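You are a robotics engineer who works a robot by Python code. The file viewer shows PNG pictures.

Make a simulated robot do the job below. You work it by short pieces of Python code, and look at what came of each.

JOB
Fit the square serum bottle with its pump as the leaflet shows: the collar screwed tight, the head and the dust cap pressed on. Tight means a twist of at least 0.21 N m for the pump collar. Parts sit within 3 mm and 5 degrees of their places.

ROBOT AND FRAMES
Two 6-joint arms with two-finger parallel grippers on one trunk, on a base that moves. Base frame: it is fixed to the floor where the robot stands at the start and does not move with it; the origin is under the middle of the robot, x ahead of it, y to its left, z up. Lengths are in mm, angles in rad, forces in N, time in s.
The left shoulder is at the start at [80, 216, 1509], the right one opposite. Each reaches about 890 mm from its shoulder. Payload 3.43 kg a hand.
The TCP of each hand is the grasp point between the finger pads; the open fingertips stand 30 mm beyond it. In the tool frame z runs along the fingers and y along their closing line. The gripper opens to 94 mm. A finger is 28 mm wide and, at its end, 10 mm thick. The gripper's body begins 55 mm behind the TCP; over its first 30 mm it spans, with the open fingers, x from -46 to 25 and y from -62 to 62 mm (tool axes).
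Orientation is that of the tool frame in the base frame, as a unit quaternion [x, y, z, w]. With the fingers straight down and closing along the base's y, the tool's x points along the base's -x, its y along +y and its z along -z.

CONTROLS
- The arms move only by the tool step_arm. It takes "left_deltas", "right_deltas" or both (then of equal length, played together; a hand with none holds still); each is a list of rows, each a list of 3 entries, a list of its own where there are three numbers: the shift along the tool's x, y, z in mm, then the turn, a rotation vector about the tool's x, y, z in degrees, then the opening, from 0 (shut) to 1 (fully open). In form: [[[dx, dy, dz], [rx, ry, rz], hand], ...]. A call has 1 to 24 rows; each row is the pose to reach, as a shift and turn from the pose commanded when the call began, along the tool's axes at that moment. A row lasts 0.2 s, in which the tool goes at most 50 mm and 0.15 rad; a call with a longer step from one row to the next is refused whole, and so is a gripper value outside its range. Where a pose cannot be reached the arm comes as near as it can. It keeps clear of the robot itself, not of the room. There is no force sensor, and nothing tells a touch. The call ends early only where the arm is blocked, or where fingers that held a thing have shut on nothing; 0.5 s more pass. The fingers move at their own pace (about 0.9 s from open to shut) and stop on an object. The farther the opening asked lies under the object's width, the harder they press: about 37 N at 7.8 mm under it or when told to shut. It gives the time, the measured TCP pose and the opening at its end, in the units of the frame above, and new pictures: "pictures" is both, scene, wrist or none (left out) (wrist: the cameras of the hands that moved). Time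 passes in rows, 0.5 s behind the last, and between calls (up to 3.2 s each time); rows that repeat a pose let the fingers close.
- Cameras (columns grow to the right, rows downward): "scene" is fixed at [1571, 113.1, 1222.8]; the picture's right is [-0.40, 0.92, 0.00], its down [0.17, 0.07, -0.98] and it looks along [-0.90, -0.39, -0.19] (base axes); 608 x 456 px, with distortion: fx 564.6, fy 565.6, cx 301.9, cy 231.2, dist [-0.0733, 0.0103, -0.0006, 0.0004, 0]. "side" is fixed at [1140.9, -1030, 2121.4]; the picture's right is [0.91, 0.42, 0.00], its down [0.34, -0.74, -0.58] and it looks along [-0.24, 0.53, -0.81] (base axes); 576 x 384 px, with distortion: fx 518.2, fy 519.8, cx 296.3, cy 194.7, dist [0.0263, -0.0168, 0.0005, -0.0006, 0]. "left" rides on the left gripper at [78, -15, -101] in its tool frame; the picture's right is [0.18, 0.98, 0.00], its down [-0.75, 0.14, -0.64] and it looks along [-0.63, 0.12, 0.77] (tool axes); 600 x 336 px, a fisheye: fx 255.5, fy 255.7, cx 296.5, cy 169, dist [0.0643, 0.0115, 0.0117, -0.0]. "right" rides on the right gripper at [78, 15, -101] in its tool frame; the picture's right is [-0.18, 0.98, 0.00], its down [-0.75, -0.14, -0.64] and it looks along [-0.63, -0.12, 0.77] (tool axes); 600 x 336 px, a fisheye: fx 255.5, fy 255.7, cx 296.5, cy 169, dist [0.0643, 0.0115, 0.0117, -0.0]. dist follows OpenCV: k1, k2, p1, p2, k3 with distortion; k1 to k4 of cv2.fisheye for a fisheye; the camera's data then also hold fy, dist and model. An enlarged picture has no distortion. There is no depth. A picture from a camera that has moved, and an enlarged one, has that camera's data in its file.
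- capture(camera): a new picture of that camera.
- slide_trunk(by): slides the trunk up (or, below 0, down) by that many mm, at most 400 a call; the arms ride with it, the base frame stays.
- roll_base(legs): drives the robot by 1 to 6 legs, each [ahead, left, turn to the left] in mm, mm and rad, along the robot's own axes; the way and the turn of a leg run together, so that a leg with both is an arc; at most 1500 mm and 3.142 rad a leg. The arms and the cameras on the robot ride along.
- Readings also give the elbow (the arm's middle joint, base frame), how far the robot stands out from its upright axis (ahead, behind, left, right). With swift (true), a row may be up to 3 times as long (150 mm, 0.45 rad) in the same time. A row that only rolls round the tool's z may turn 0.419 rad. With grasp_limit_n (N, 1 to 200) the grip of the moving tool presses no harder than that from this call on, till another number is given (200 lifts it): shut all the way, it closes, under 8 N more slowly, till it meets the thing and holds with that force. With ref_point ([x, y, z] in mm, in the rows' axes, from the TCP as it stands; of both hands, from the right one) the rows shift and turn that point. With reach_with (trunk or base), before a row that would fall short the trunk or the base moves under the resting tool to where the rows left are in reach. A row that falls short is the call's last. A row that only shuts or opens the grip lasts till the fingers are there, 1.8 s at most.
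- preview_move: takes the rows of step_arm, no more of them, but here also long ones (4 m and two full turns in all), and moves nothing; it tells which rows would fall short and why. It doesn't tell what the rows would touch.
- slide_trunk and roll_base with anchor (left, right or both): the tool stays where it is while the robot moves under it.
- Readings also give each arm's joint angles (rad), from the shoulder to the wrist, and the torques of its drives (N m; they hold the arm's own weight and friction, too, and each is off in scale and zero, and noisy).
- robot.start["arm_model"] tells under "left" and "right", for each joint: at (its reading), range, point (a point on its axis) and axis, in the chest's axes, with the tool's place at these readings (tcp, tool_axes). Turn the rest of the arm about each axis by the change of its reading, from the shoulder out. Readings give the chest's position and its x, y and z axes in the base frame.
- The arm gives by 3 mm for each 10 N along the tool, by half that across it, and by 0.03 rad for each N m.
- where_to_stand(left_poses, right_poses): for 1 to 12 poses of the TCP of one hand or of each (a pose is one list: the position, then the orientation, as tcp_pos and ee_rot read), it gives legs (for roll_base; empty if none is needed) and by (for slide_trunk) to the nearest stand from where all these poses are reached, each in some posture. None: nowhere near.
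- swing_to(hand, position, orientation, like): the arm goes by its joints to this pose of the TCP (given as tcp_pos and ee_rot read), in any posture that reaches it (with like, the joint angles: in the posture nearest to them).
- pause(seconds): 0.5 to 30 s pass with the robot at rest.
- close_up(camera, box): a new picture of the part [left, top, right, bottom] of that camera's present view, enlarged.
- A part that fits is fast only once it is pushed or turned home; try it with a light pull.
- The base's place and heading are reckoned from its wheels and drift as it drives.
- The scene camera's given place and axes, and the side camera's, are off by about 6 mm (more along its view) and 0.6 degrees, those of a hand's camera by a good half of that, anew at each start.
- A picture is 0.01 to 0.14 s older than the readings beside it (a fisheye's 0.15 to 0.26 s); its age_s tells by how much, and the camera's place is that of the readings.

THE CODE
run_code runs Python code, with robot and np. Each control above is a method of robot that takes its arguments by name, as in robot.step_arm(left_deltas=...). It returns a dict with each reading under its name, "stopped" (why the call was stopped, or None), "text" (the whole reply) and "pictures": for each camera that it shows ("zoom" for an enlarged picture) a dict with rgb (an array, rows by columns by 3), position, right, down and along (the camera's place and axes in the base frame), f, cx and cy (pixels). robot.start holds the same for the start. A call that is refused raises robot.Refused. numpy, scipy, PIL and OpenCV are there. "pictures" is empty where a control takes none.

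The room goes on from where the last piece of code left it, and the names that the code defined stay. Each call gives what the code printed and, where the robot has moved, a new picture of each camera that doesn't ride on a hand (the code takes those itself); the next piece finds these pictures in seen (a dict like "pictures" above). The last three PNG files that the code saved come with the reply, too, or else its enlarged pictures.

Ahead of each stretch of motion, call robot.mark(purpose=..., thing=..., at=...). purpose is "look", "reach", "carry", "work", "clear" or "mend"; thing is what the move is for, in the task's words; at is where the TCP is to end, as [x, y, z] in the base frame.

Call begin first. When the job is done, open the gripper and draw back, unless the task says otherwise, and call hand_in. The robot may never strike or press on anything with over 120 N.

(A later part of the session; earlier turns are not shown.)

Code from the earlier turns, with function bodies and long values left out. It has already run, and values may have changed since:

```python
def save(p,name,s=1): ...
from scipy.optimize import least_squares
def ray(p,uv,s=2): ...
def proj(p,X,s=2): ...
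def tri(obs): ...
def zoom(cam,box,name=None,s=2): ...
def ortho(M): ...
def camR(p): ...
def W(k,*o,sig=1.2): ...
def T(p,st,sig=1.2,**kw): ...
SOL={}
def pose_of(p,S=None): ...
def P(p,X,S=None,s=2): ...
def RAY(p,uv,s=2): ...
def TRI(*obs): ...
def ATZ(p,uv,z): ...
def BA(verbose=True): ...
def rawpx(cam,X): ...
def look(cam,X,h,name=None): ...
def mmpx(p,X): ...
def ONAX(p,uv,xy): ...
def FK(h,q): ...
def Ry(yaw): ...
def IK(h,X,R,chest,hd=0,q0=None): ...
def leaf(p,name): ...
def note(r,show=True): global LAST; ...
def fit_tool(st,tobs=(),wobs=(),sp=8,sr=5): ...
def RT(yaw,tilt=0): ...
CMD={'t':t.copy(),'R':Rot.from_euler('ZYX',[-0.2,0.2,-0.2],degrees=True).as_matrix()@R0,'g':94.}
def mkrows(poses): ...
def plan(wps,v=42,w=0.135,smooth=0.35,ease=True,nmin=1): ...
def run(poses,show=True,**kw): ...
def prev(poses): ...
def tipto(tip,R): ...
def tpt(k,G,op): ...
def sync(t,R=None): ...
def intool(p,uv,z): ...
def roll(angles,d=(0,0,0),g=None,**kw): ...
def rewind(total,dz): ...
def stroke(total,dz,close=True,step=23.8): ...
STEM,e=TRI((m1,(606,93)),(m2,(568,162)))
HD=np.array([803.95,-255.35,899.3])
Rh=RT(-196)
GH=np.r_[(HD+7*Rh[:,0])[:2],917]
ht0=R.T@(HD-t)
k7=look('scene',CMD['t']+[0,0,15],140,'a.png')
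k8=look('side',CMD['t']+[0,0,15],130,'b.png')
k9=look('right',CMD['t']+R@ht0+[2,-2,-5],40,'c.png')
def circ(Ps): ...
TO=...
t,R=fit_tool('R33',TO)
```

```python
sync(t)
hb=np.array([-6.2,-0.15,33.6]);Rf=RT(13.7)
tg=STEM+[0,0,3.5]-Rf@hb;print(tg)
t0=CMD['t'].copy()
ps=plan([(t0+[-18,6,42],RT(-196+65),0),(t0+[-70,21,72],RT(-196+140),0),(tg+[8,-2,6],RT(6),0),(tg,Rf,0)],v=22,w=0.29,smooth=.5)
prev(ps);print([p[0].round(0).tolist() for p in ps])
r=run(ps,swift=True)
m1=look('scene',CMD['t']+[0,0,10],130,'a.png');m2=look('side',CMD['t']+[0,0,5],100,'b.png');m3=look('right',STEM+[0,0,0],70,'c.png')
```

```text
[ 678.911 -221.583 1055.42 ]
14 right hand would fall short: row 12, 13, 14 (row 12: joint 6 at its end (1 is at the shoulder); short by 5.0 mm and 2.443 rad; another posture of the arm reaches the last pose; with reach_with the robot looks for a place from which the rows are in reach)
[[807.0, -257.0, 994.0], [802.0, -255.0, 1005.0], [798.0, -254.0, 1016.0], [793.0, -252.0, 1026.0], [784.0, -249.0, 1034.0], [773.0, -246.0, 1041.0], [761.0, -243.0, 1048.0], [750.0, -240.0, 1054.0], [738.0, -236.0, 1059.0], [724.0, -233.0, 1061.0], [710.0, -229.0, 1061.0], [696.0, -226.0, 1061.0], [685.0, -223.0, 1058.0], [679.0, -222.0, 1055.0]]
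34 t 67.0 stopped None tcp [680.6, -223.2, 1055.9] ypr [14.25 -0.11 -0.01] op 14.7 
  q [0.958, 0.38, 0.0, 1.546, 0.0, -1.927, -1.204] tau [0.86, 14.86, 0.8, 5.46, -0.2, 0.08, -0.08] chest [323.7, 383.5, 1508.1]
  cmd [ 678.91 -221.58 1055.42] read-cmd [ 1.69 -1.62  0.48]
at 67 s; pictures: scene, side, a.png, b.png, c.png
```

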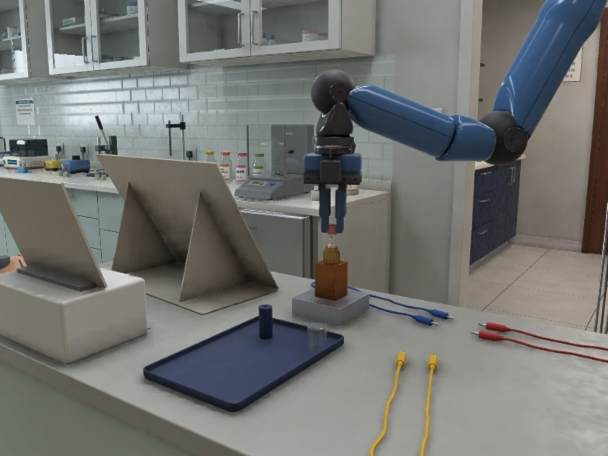

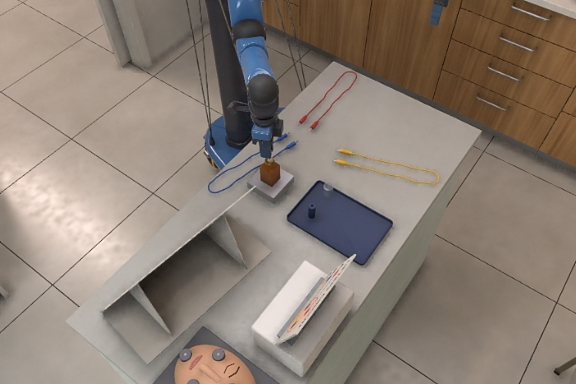

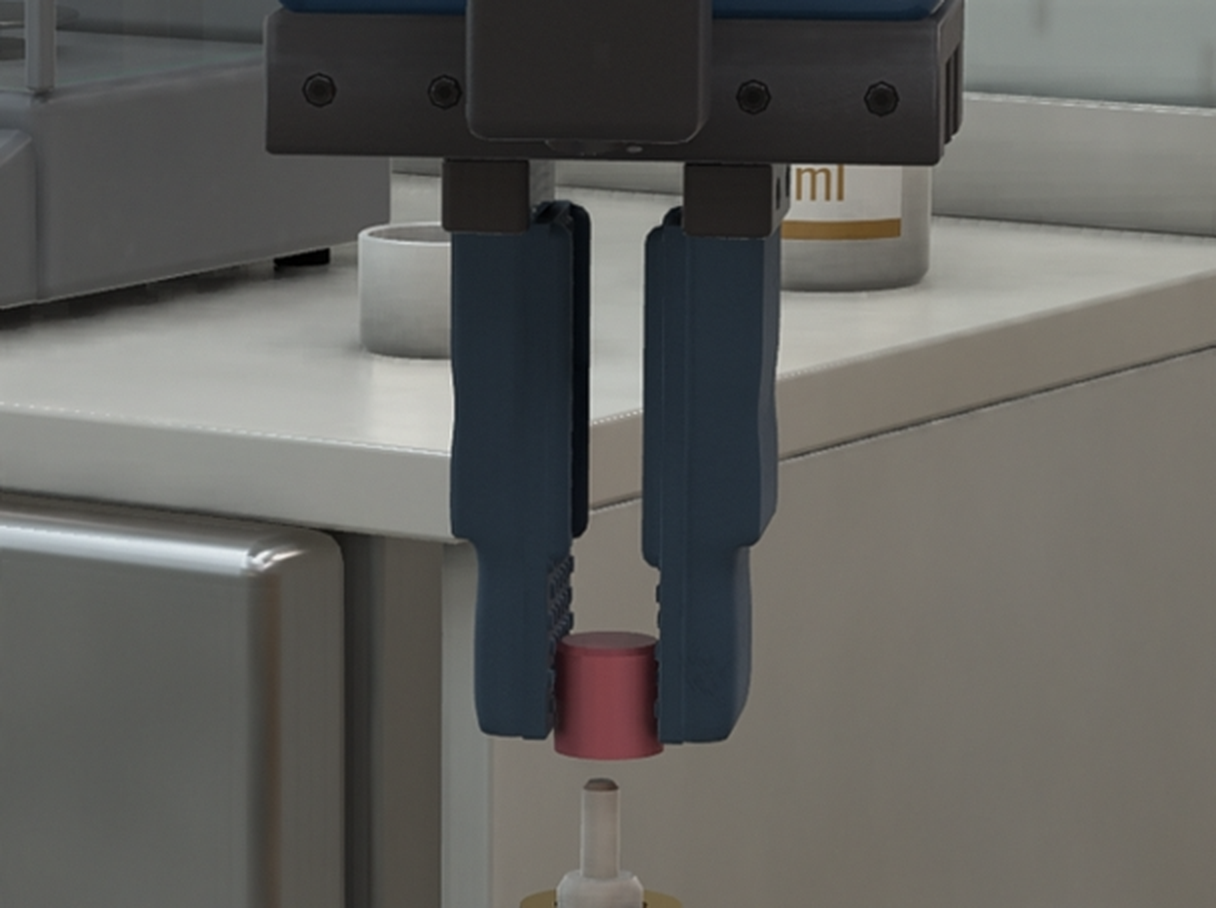

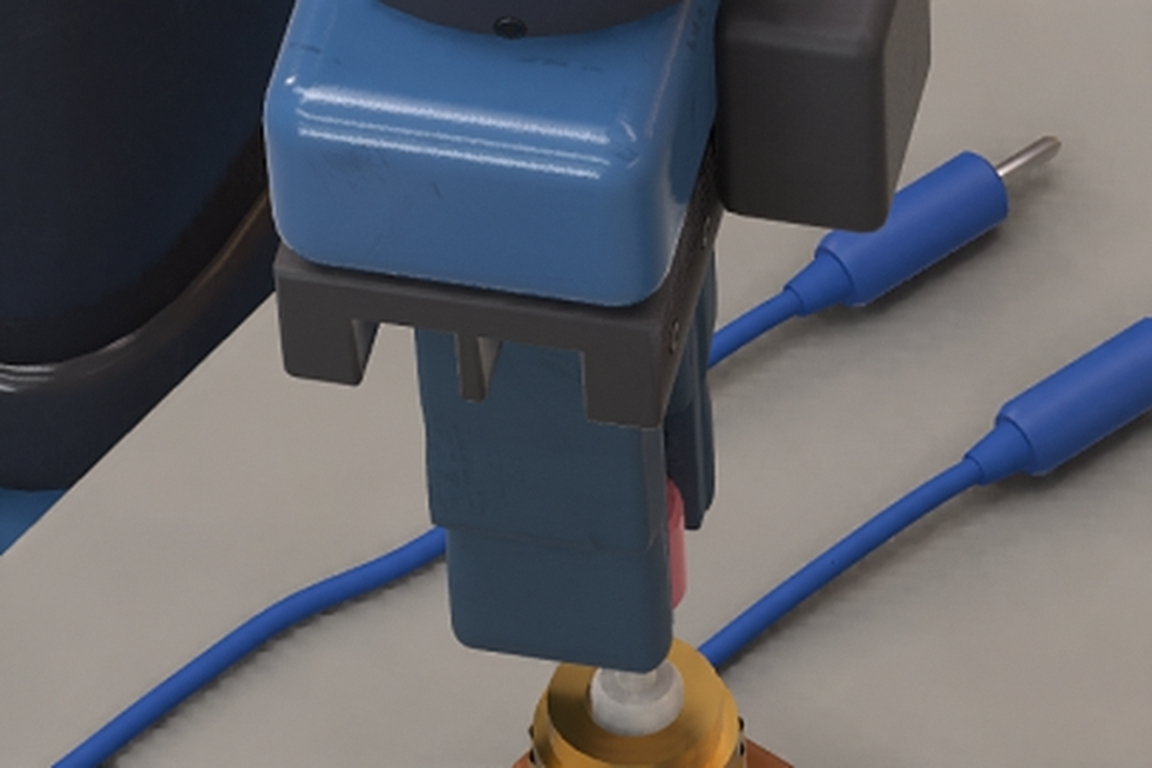

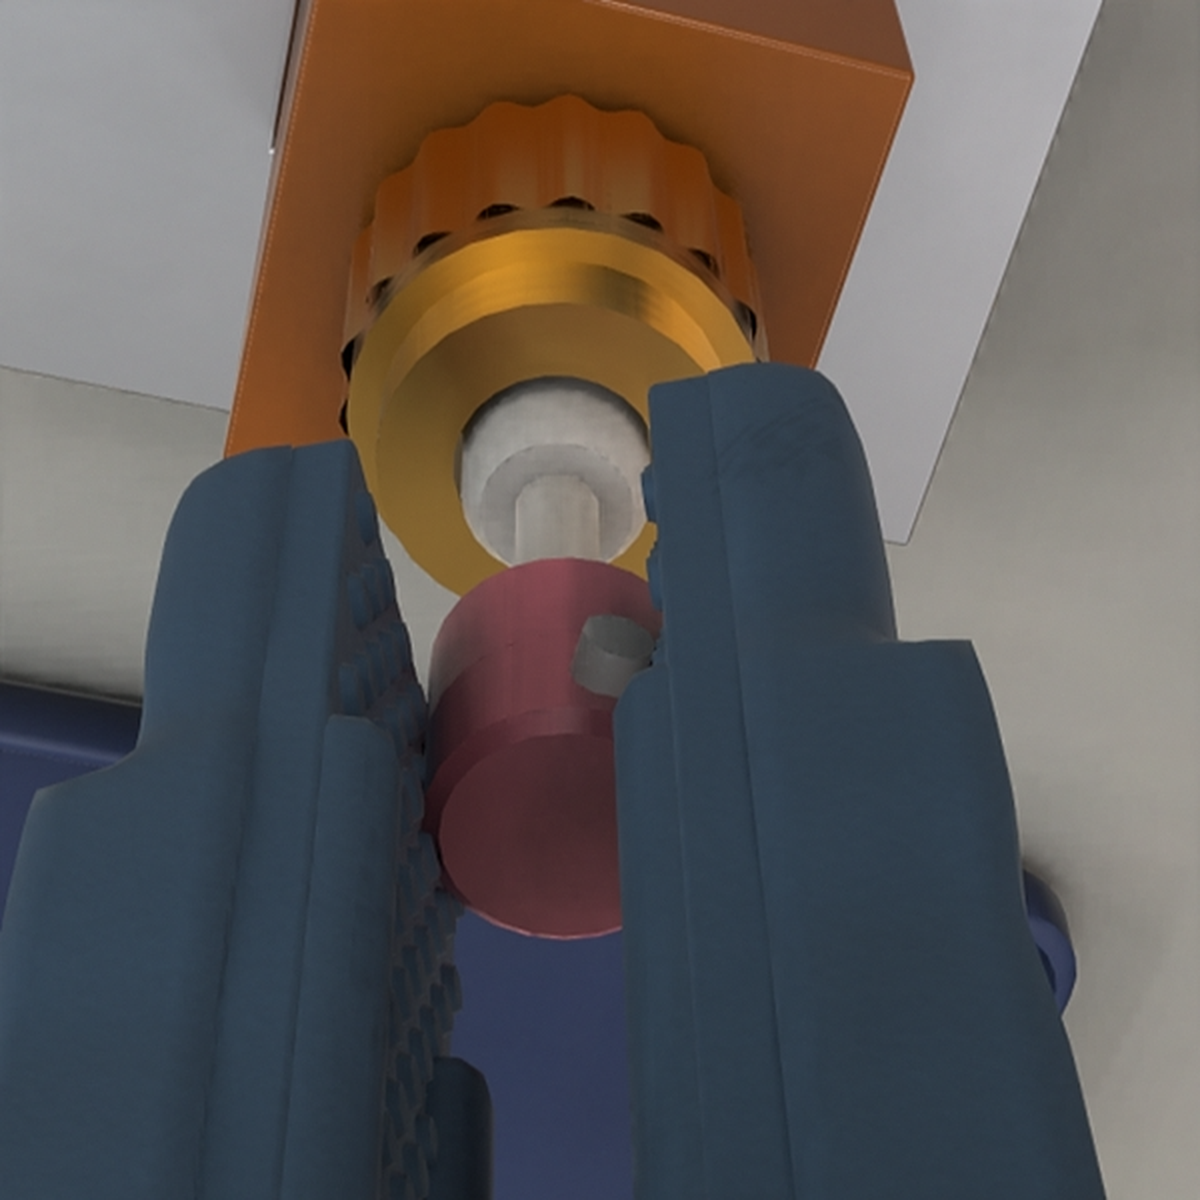

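```python
TO=[(m1,dict(bmm=(319,90),amm=(444,91),amp=(753,96),bmp=(881,98),rmm=(267,152),rmp=(936,165))),(m2,dict(bmm=(674,338),amm=(706,234),rmm=(659,429),rpm=(284,375)))]
t,R=fit_tool('R34',TO);print(t+R@hb,STEM)
n1=look('scene',STEM+[0,0,4],40,'a.png');n2=look('side',STEM+[0,0,2],45,'b.png')
```

```text
true [ 678.36 -220.92 1055.99] ypr [14.16 -0.02  0.07] off [-2.24  2.28  0.09  1.1   1.92 -1.62] res [-0.6  0.6 -0.3  1.1 -0.6  0.7 -0.5  0.5 -1.3  1.1 -0.5 -0.7  0.2 -1.8
 -1.  -2.8 -0.1 -0.   0.8  0. ]
[ 684.413 -219.508 1022.392] [ 684.97 -220.26 1018.32]
at 67 s; pictures: a.png, b.png
```

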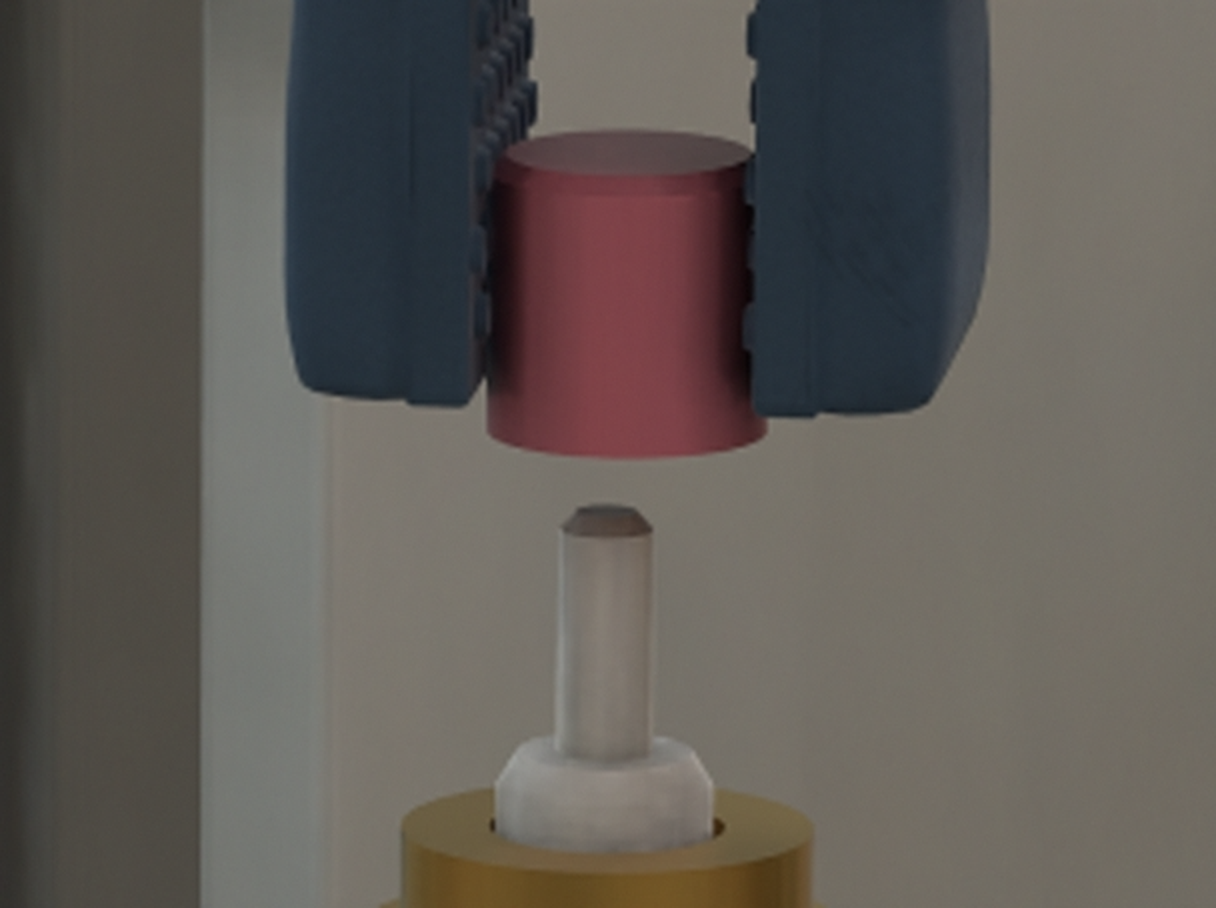

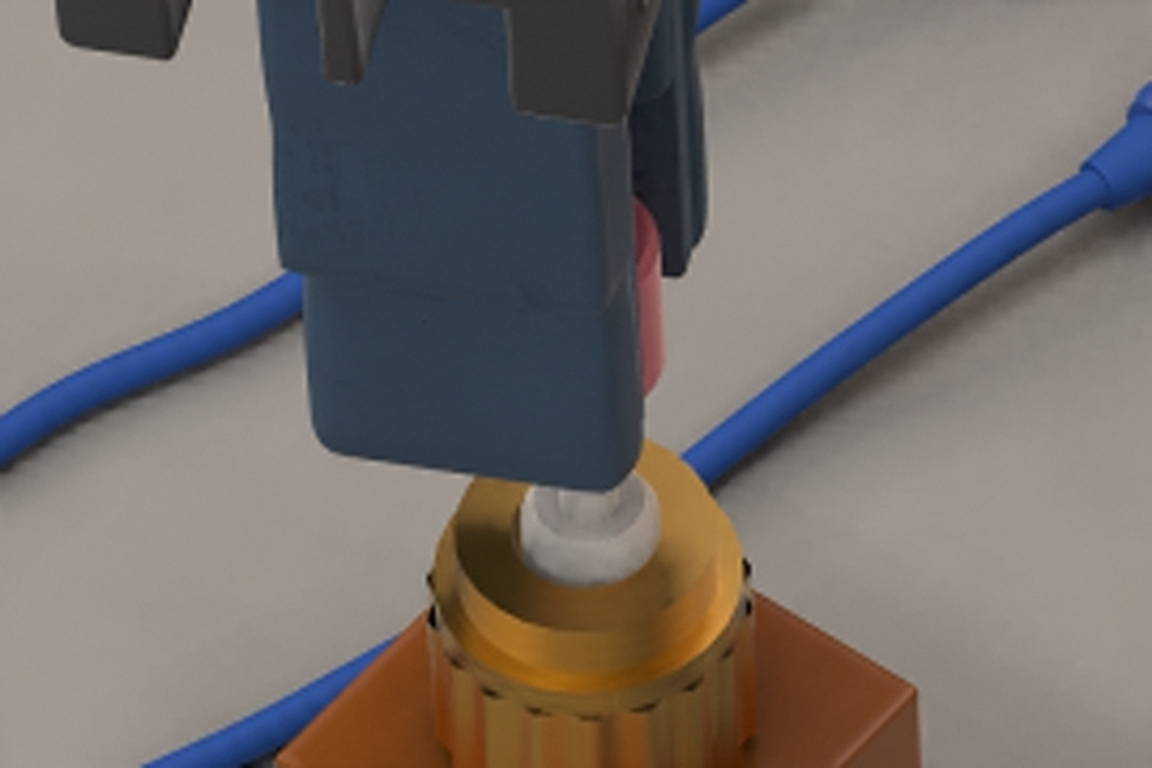

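```python
def headpos(n1,uv,n2,edge):
    def f(X):
        return np.r_[P(n1,X)-uv,P(n2,X)[0]+8/mmpx(n2,X)-edge]
    return least_squares(f,STEM).x
hp=headpos(n1,(626,430),n2,666);print(hp,P(n1,STEM),P(n2,STEM+[0,0,-15]),P(n2,hp))
sync(t,R)
d=np.r_[(STEM-hp)[:2],0];print(d)
r=run([(t+d+[0,0,-zz],Rf,0) for zz in (2,3)])
n1=look('scene',STEM+[0,0,4],40,'a.png');n2=look('side',STEM+[0,0,2],45,'b.png');m3=look('right',STEM+[0,0,0],70,'c.png')
```

```text
[ 684.055 -219.309 1022.99 ] [603.988 512.087] [588.587 504.966] [575.564 351.767]
[ 0.915 -0.951  0.   ]
35 t 67.6 stopped None tcp [680.3, -224.0, 1052.1] ypr [13.78  0.    0.  ] op 14.7 
  q [0.958, 0.382, 0.0, 1.532, 0.0, -1.915, -1.196] tau [0.39, 13.59, 0.91, 6.14, -0.13, 0.09, -0.06] chest [323.8, 383.4, 1508.1]
  cmd [ 679.28 -221.88 1052.99] read-cmd [ 1.02 -2.12 -0.89]
at 68 s; pictures: scene, side, a.png, b.png, c.png
```

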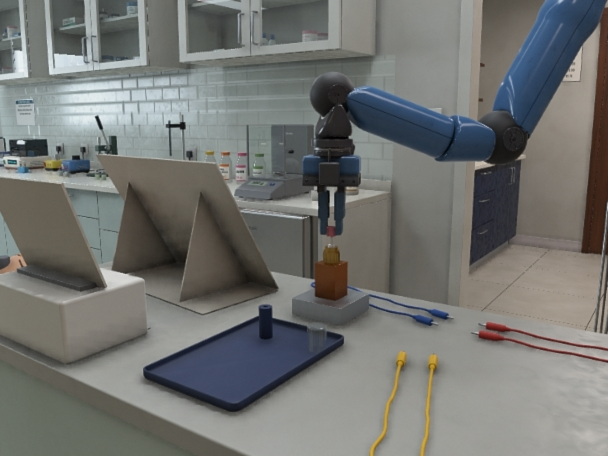

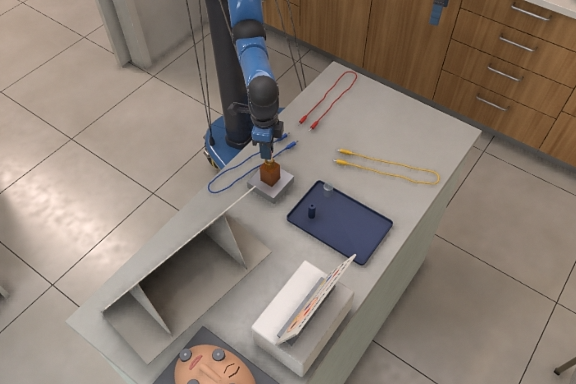

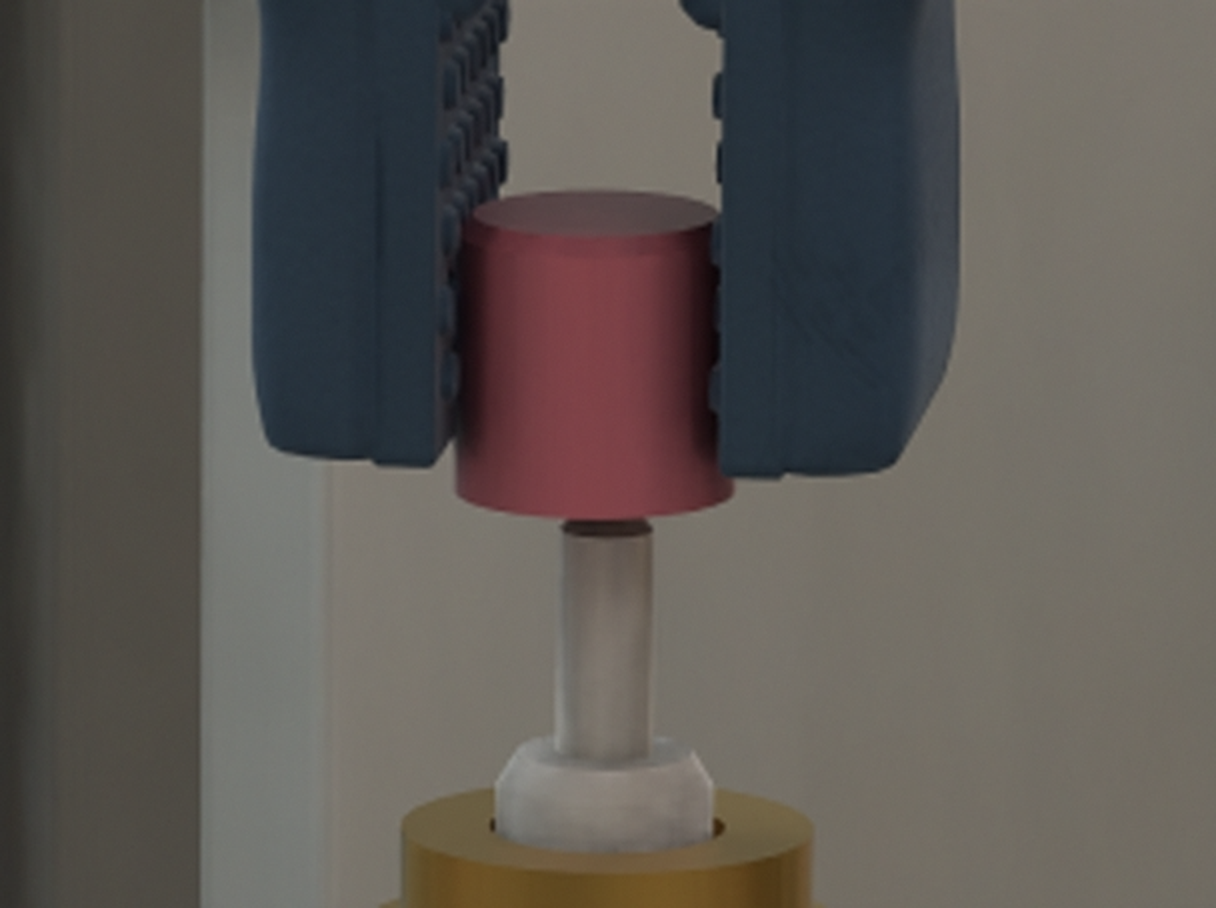

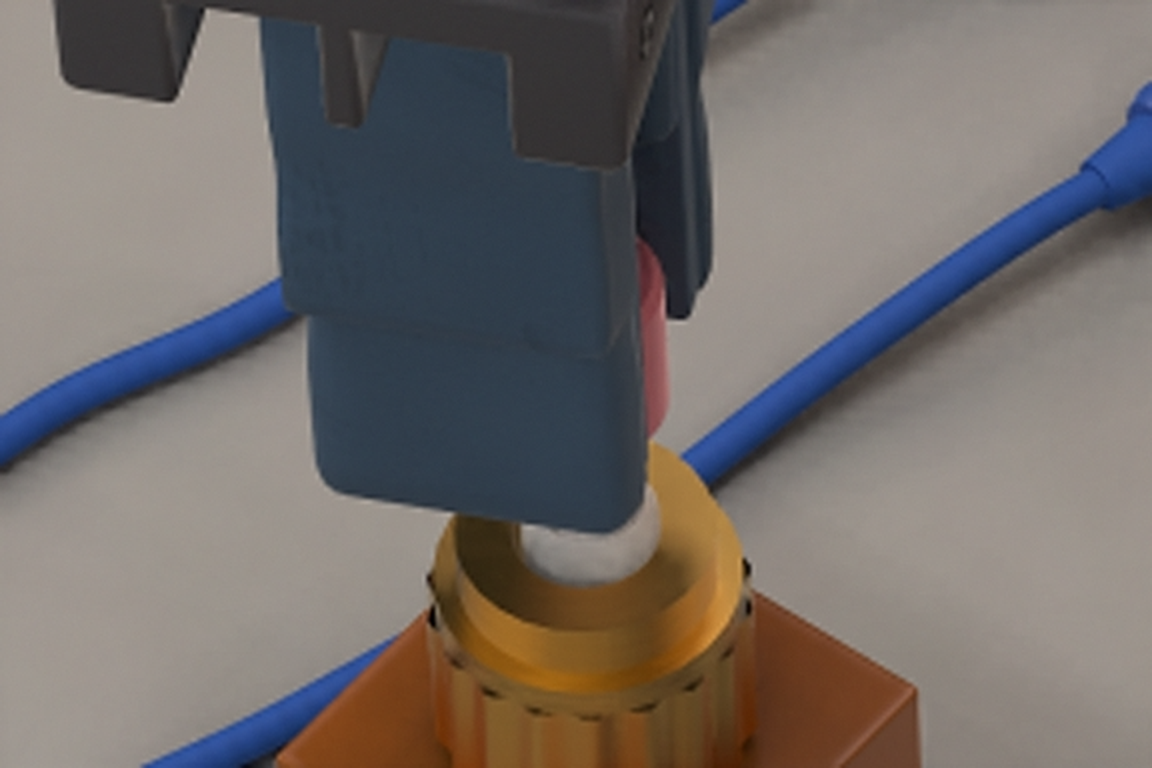

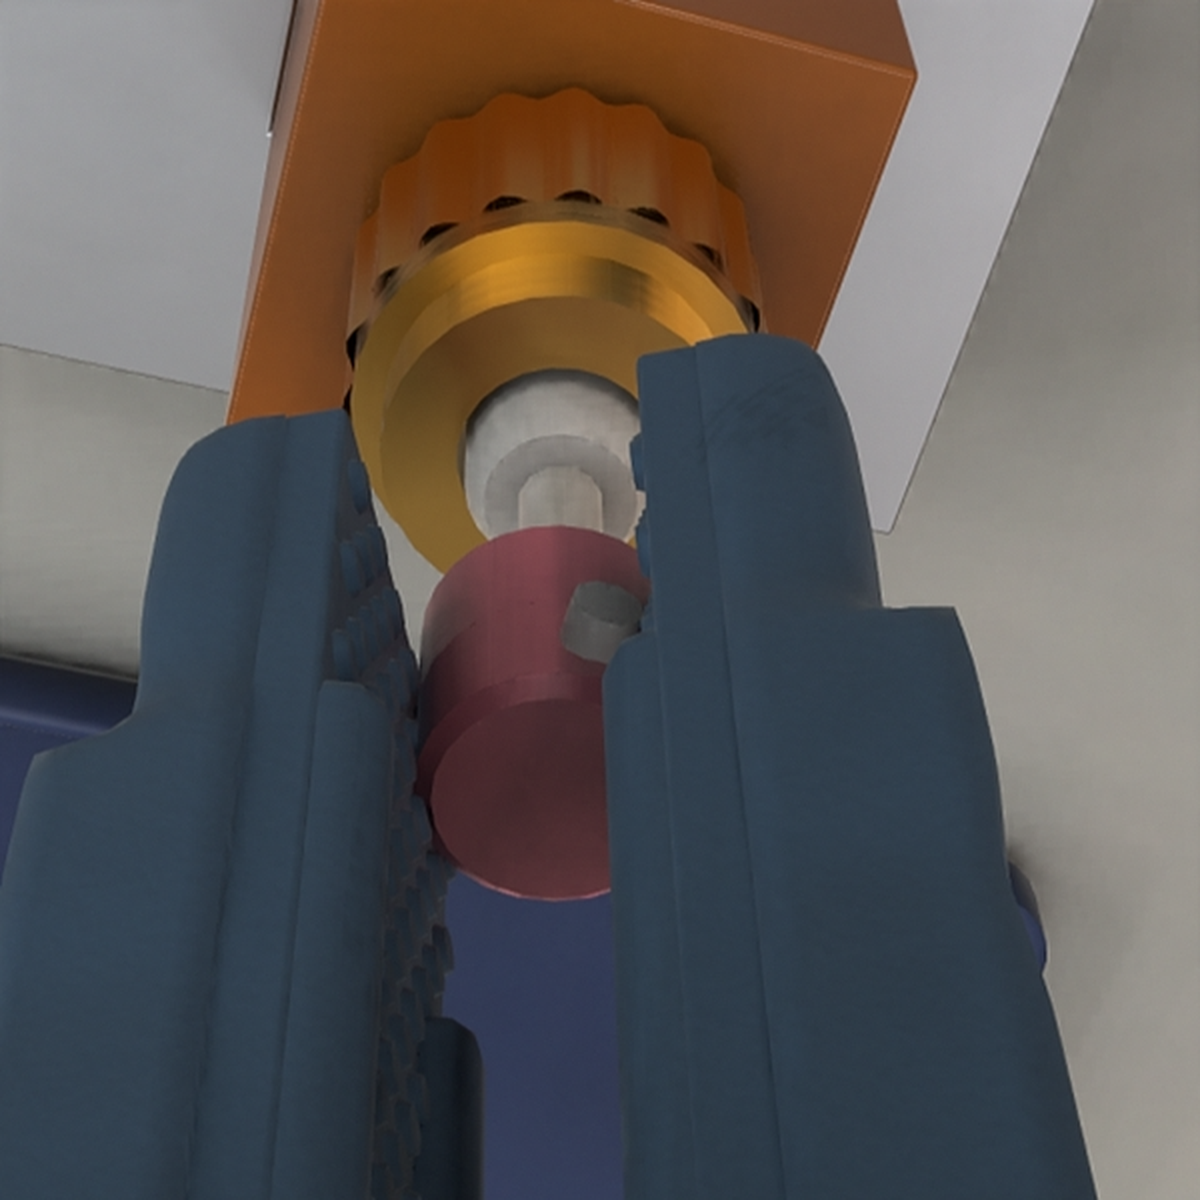

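```python
print(headpos(n1,(595,490),n2,669))
robot.mark(purpose='work',thing='head',at=[679.3,-221.4,1043])
t0=CMD['t']+[0.1,0.6,0]
r=run([(t0+[0,0,-zz],Rf,0) for zz in (0.8,3,6,9,12)])
n1=look('scene',STEM+[0,0,-2],45,'a.png');m3=look('right',STEM+[0,0,0],70,'c.png')
```

```text
[ 684.965 -220.818 1019.557]
36 t 69.0 stopped None tcp [681.3, -224.7, 1044.6] ypr [13.78  0.01 -0.11] op 14.7 
  q [0.956, 0.38, 0.0, 1.51, 0.0, -1.888, -1.194] tau [0.01, 11.39, 0.86, 4.08, -0.02, 0.33, -0.13] chest [322.1, 385.6, 1508.7]
  cmd [ 679.38 -221.28 1040.99] read-cmd [ 1.92 -3.42  3.61]
at 69 s; pictures: scene, side, a.png, c.png
```

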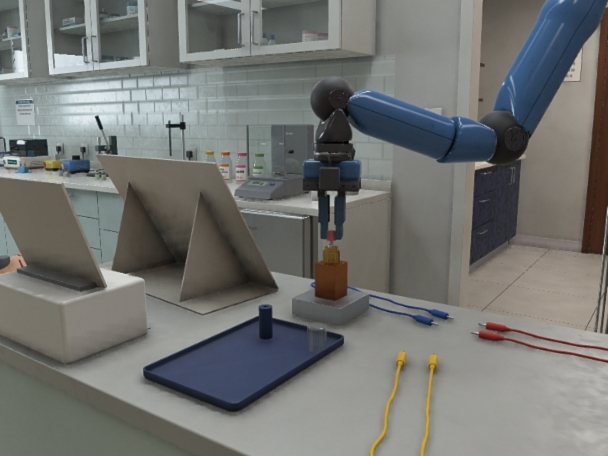

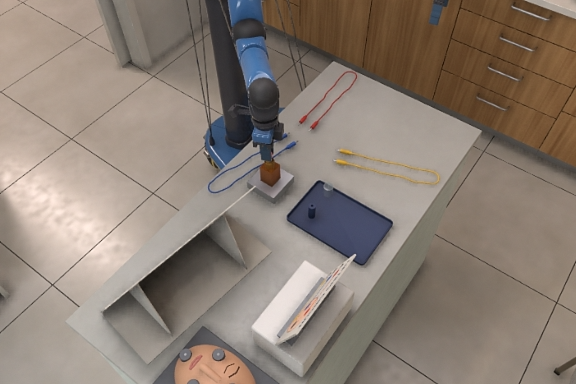

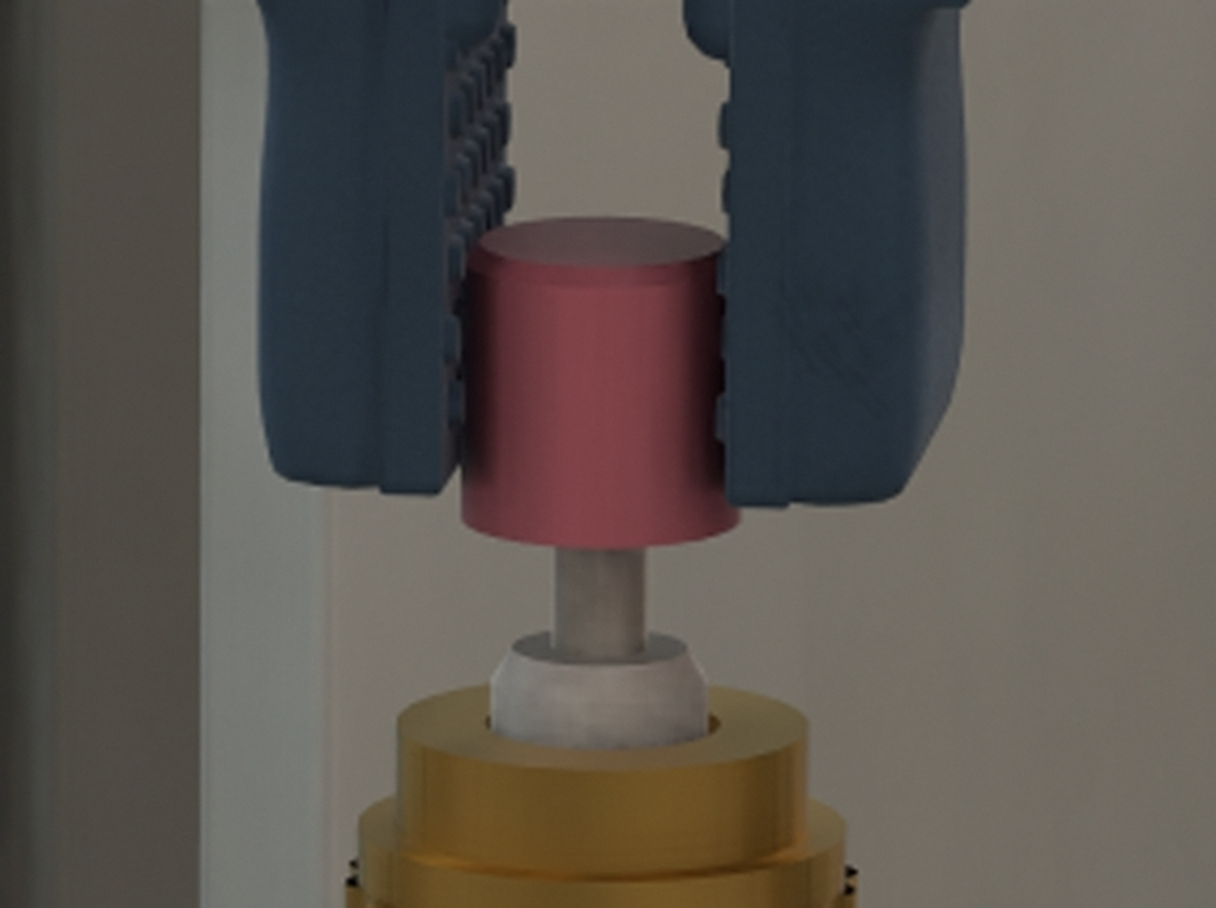

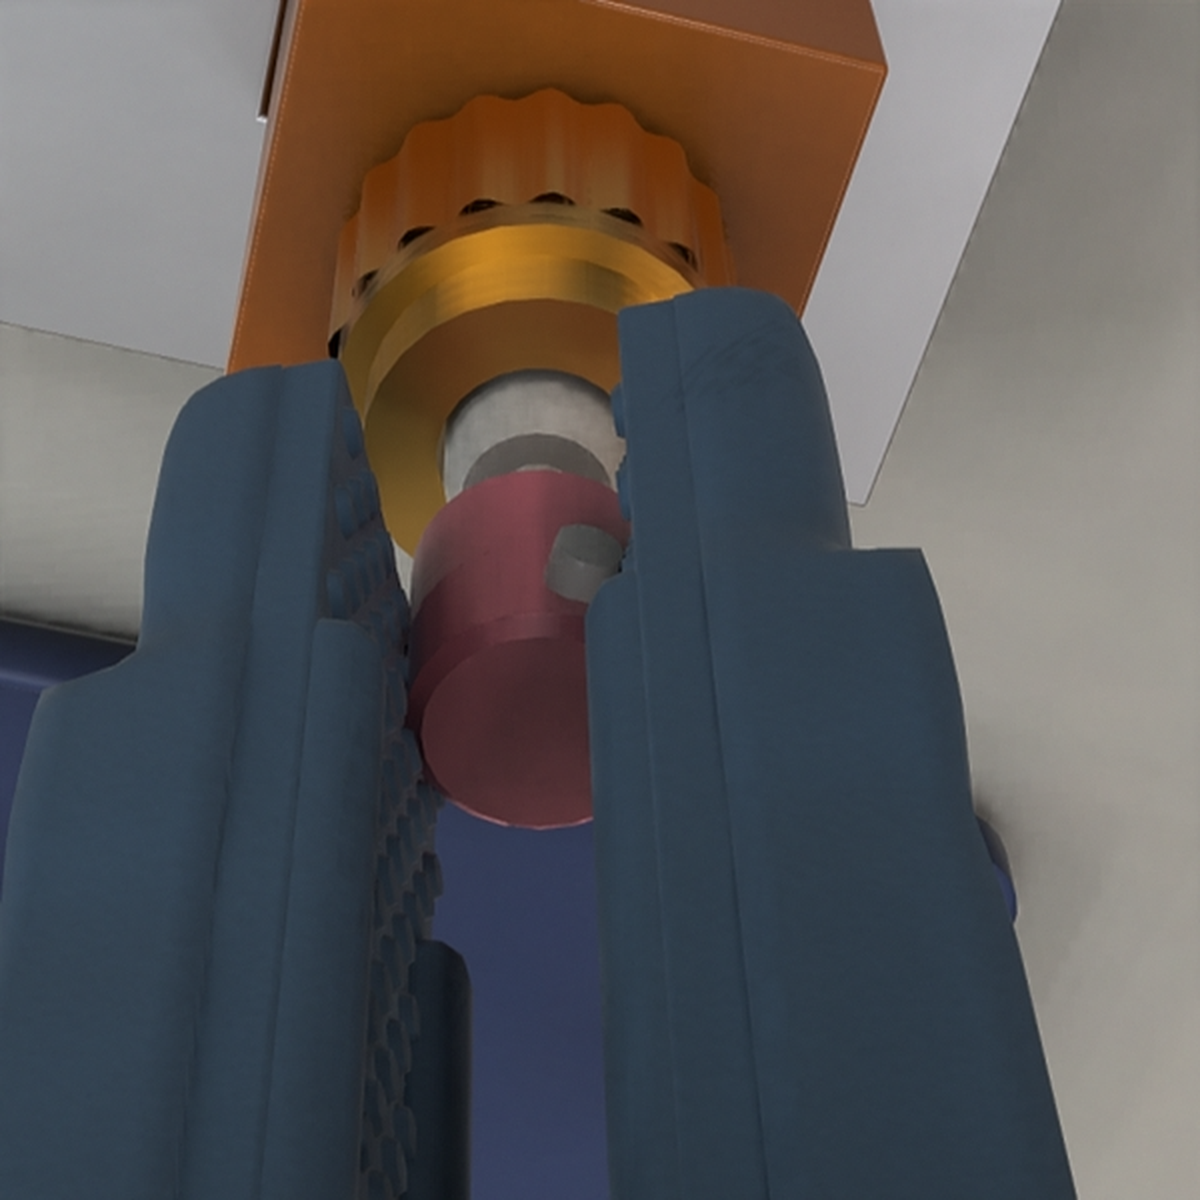

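```python
print(ONAX(n1,(603,241),STEM))
t0=CMD['t'].copy()
r=run([(t0+[0,0,-zz],Rf,0) for zz in (3,6,8,9.5)])
n1=look('scene',STEM+[0,0,-2],45,'a.png');m3=look('right',STEM+[0,0,0],70,'c.png')
```

```text
[ 684.99 -220.31 1027.97]
37 t 70.0 stopped None tcp [681.0, -223.2, 1040.3] ypr [13.67 -0.19 -0.37] op 14.8 
  q [0.955, 0.377, 0.0, 1.496, 0.0, -1.868, -1.19] tau [-0.48, 6.75, 0.75, 0.36, 0.18, 0.52, -0.14] chest [322.7, 385.5, 1508.6]
  cmd [ 679.38 -221.28 1031.49] read-cmd [ 1.62 -1.92  8.81]
at 70 s; pictures: scene, side, a.png, c.png
```

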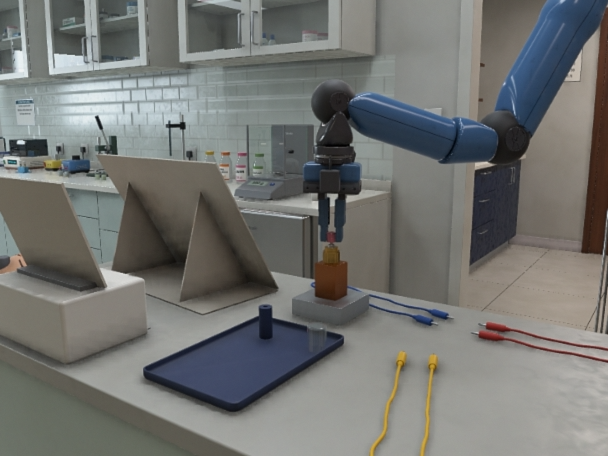

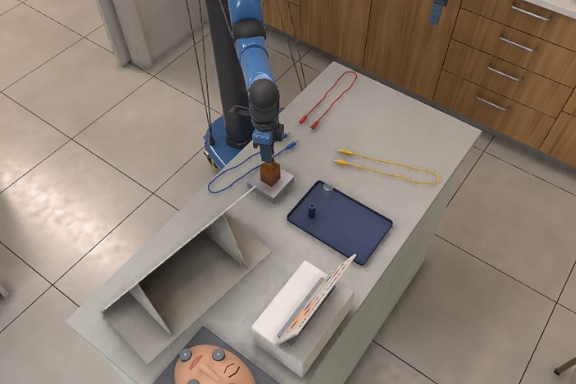

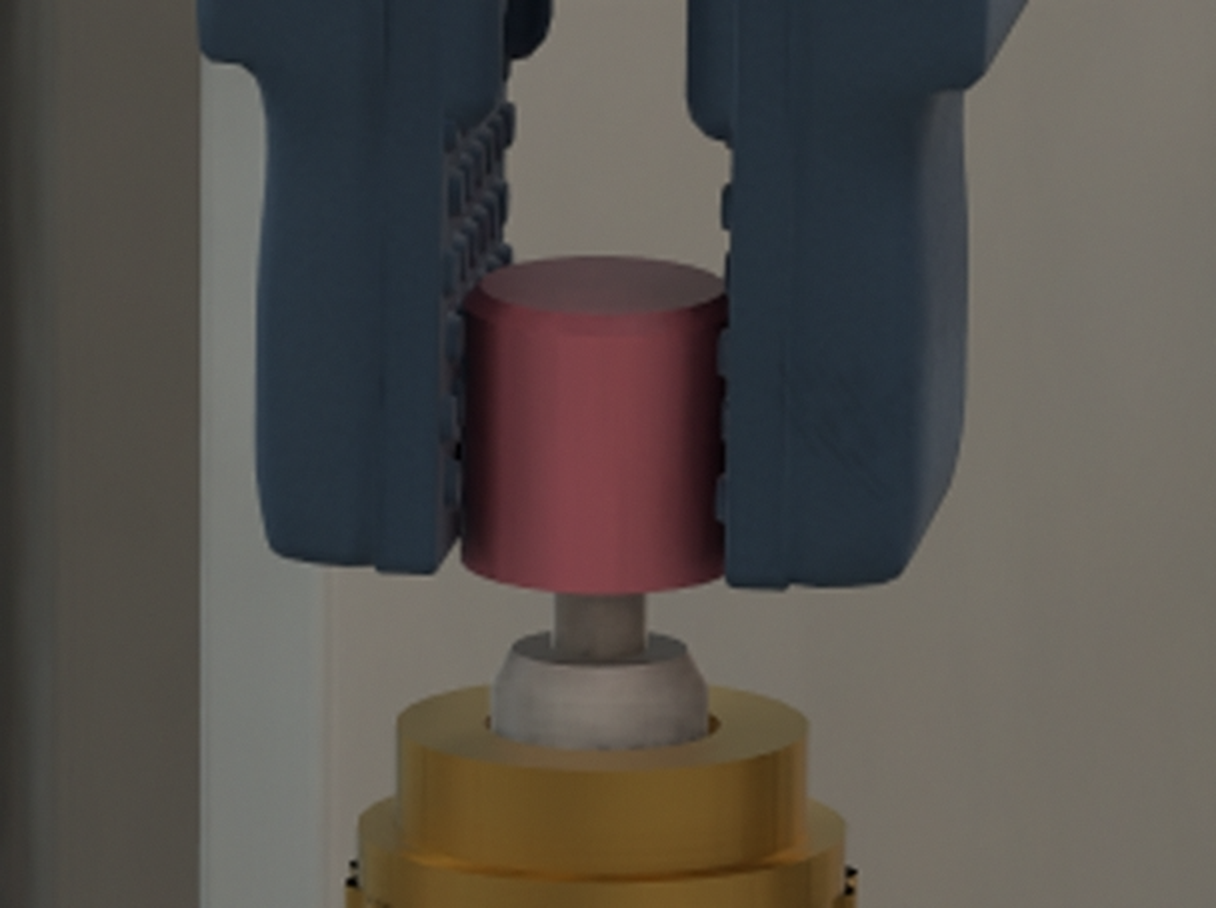

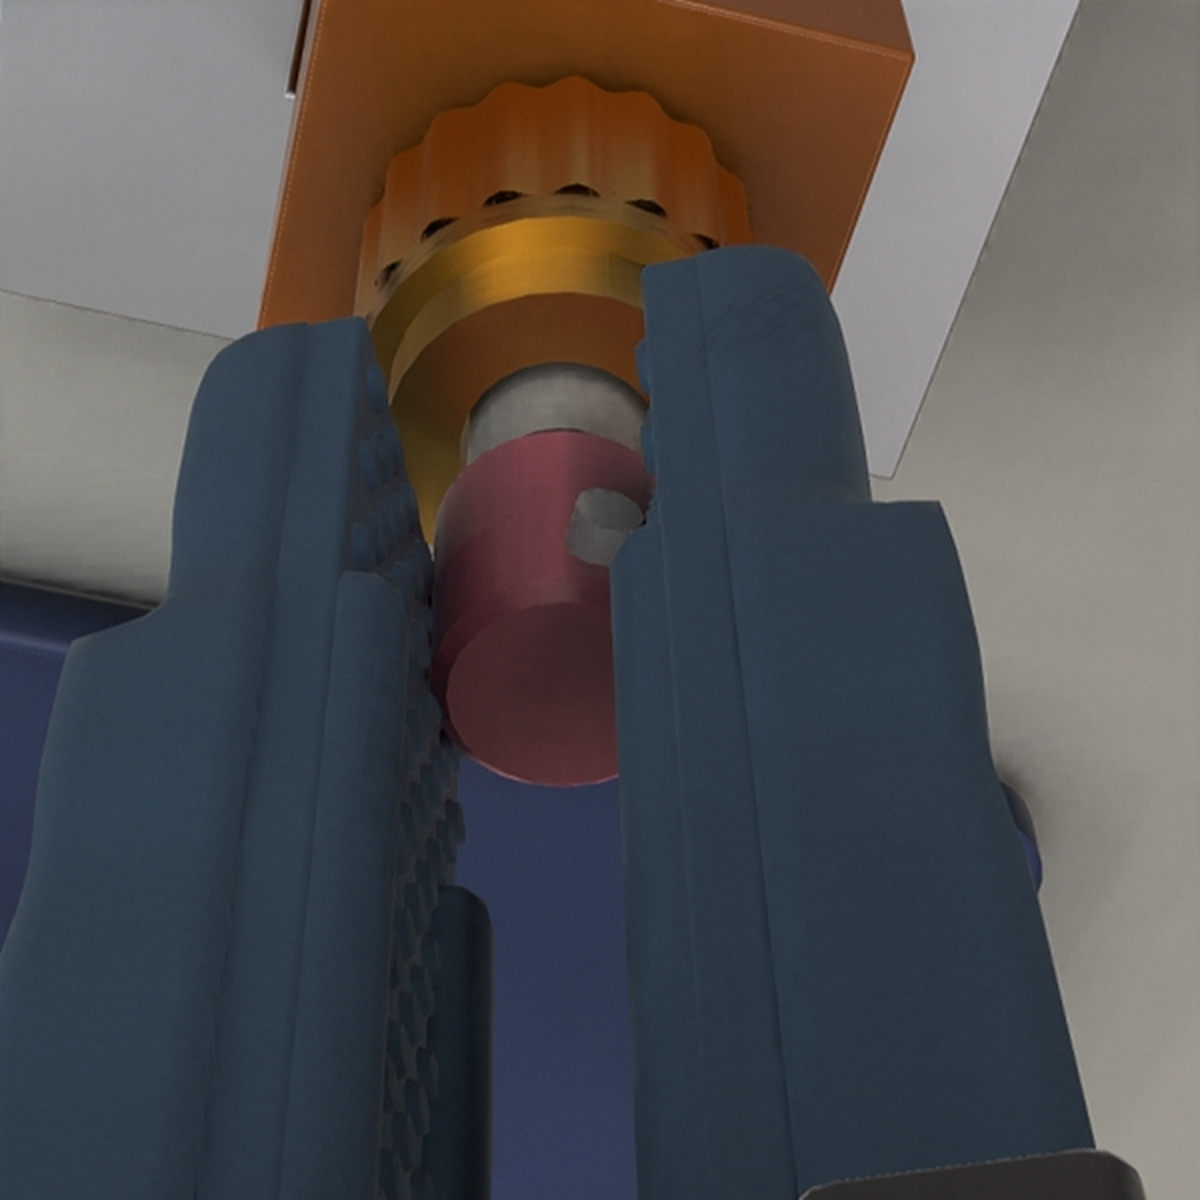

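```python
print(ONAX(n1,(604,284),STEM))
t0=CMD['t'].copy()
r=run([(t0+[0,0,zz],Rf,0) for zz in (6,10.5,13)])
n1=look('scene',STEM+[0,0,-2],45,'a.png')
```

```text
[ 684.96 -220.24 1025.48]
38 t 71.0 stopped None tcp [681.5, -223.4, 1043.1] ypr [13.78  0.13 -0.1 ] op 14.8 
  q [0.956, 0.379, 0.0, 1.511, 0.0, -1.89, -1.192] tau [0.81, 15.65, 0.89, 6.44, -0.2, 0.1, -0.1] chest [322.4, 383.9, 1507.3]
  cmd [ 679.38 -221.28 1044.49] read-cmd [ 2.12 -2.12 -1.39]
at 71 s; pictures: scene, side, a.png
```

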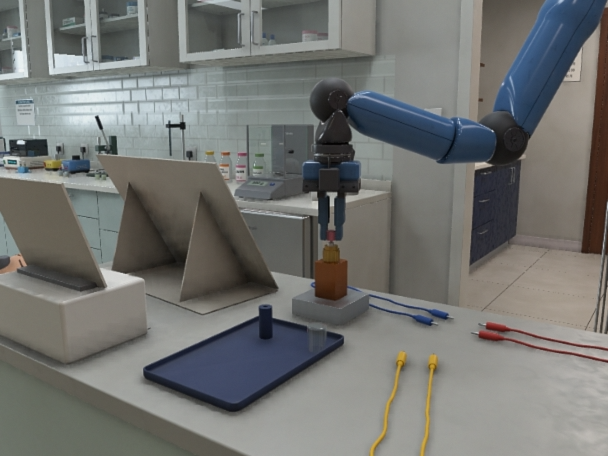

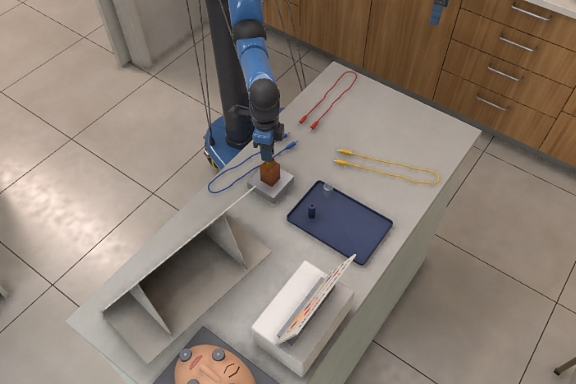

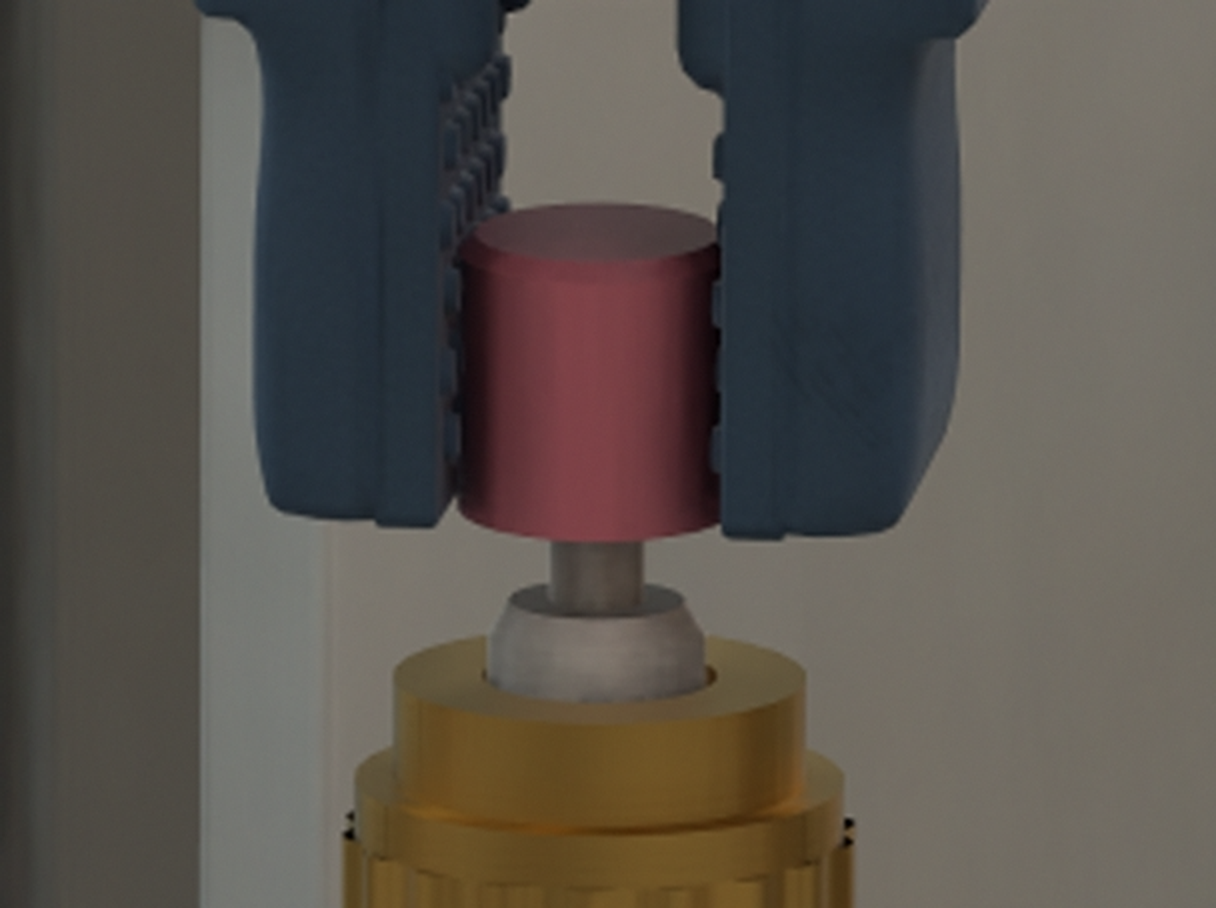

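```python
CP=SOL['w']['cap'].copy();Rk=RT(-48,9)
for tip in ([CP[0],CP[1],899],[685,-220,1048]): print(IK('right',tipto(tip,Rk),Rk,np.array([321,386,1508])))
t0=CMD['t']+[0,0,-3.6]
r=run([(t0,Rf,0),(t0,Rf,34)])
robot.mark(purpose='reach',thing='dust cap',at=tipto([CP[0],CP[1],899],Rk).round(1).tolist())
ps=plan([(t0+[0,0,24],Rf,36),(t0+[50,12,30],RT(-3,2),48),(tipto([CP[0]-12,CP[1]-3,975],Rk),RT(-42,8),48),(tipto([CP[0],CP[1],926],Rk),Rk,48)],v=42,w=.145,smooth=.3)
pv=robot.preview_move(right_deltas=mkrows(ps))['text'];print(len(ps),pv)
if 'every row' in pv: r=run(ps)
k7=look('scene',CMD['t']+[0,0,0],160,'a.png');k8=look('side',CMD['t']+[0,0,0],130,'b.png');k9=look('right',CP,80,'c.png')
```

```text
(array([ 0.65,  0.58,  0.  ,  0.81, -0.03, -1.24,  0.2 ]), 0.0, array([ 583.,   32., 1225.]))
(array([ 0.95,  0.31,  0.  ,  1.72,  0.02, -1.87, -0.11]), 0.0, array([ 485.,   53., 1174.]))
39 t 72.2 stopped None tcp [680.8, -224.5, 1040.2] ypr [13.78  0.13 -0.1 ] op 33.5 
  q [0.958, 0.377, 0.0, 1.501, 0.0, -1.88, -1.194] tau [0.49, 14.94, 0.66, 5.82, -0.22, 0.19, -0.03] chest [322.5, 383.8, 1507.4]
  cmd [ 679.38 -221.28 1040.89] read-cmd [ 1.42 -3.22 -0.69]
10 every row is in reach
40 t 74.6 stopped None tcp [850.2, -179.9, 957.6] ypr [-47.81  -8.77  -0.25] op 47.6 
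  q [0.651, 0.555, 0.0, 0.948, -0.035, -1.353, 0.192] tau [-0.01, 17.07, 1.01, 5.8, -0.1, 0.34, -0.16] chest [322.7, 383.7, 1507.4]
  cmd [ 848.04 -176.16  955.63] read-cmd [ 2.16 -3.74  1.97]
at 75 s; pictures: scene, side, a.png, b.png, c.png
```

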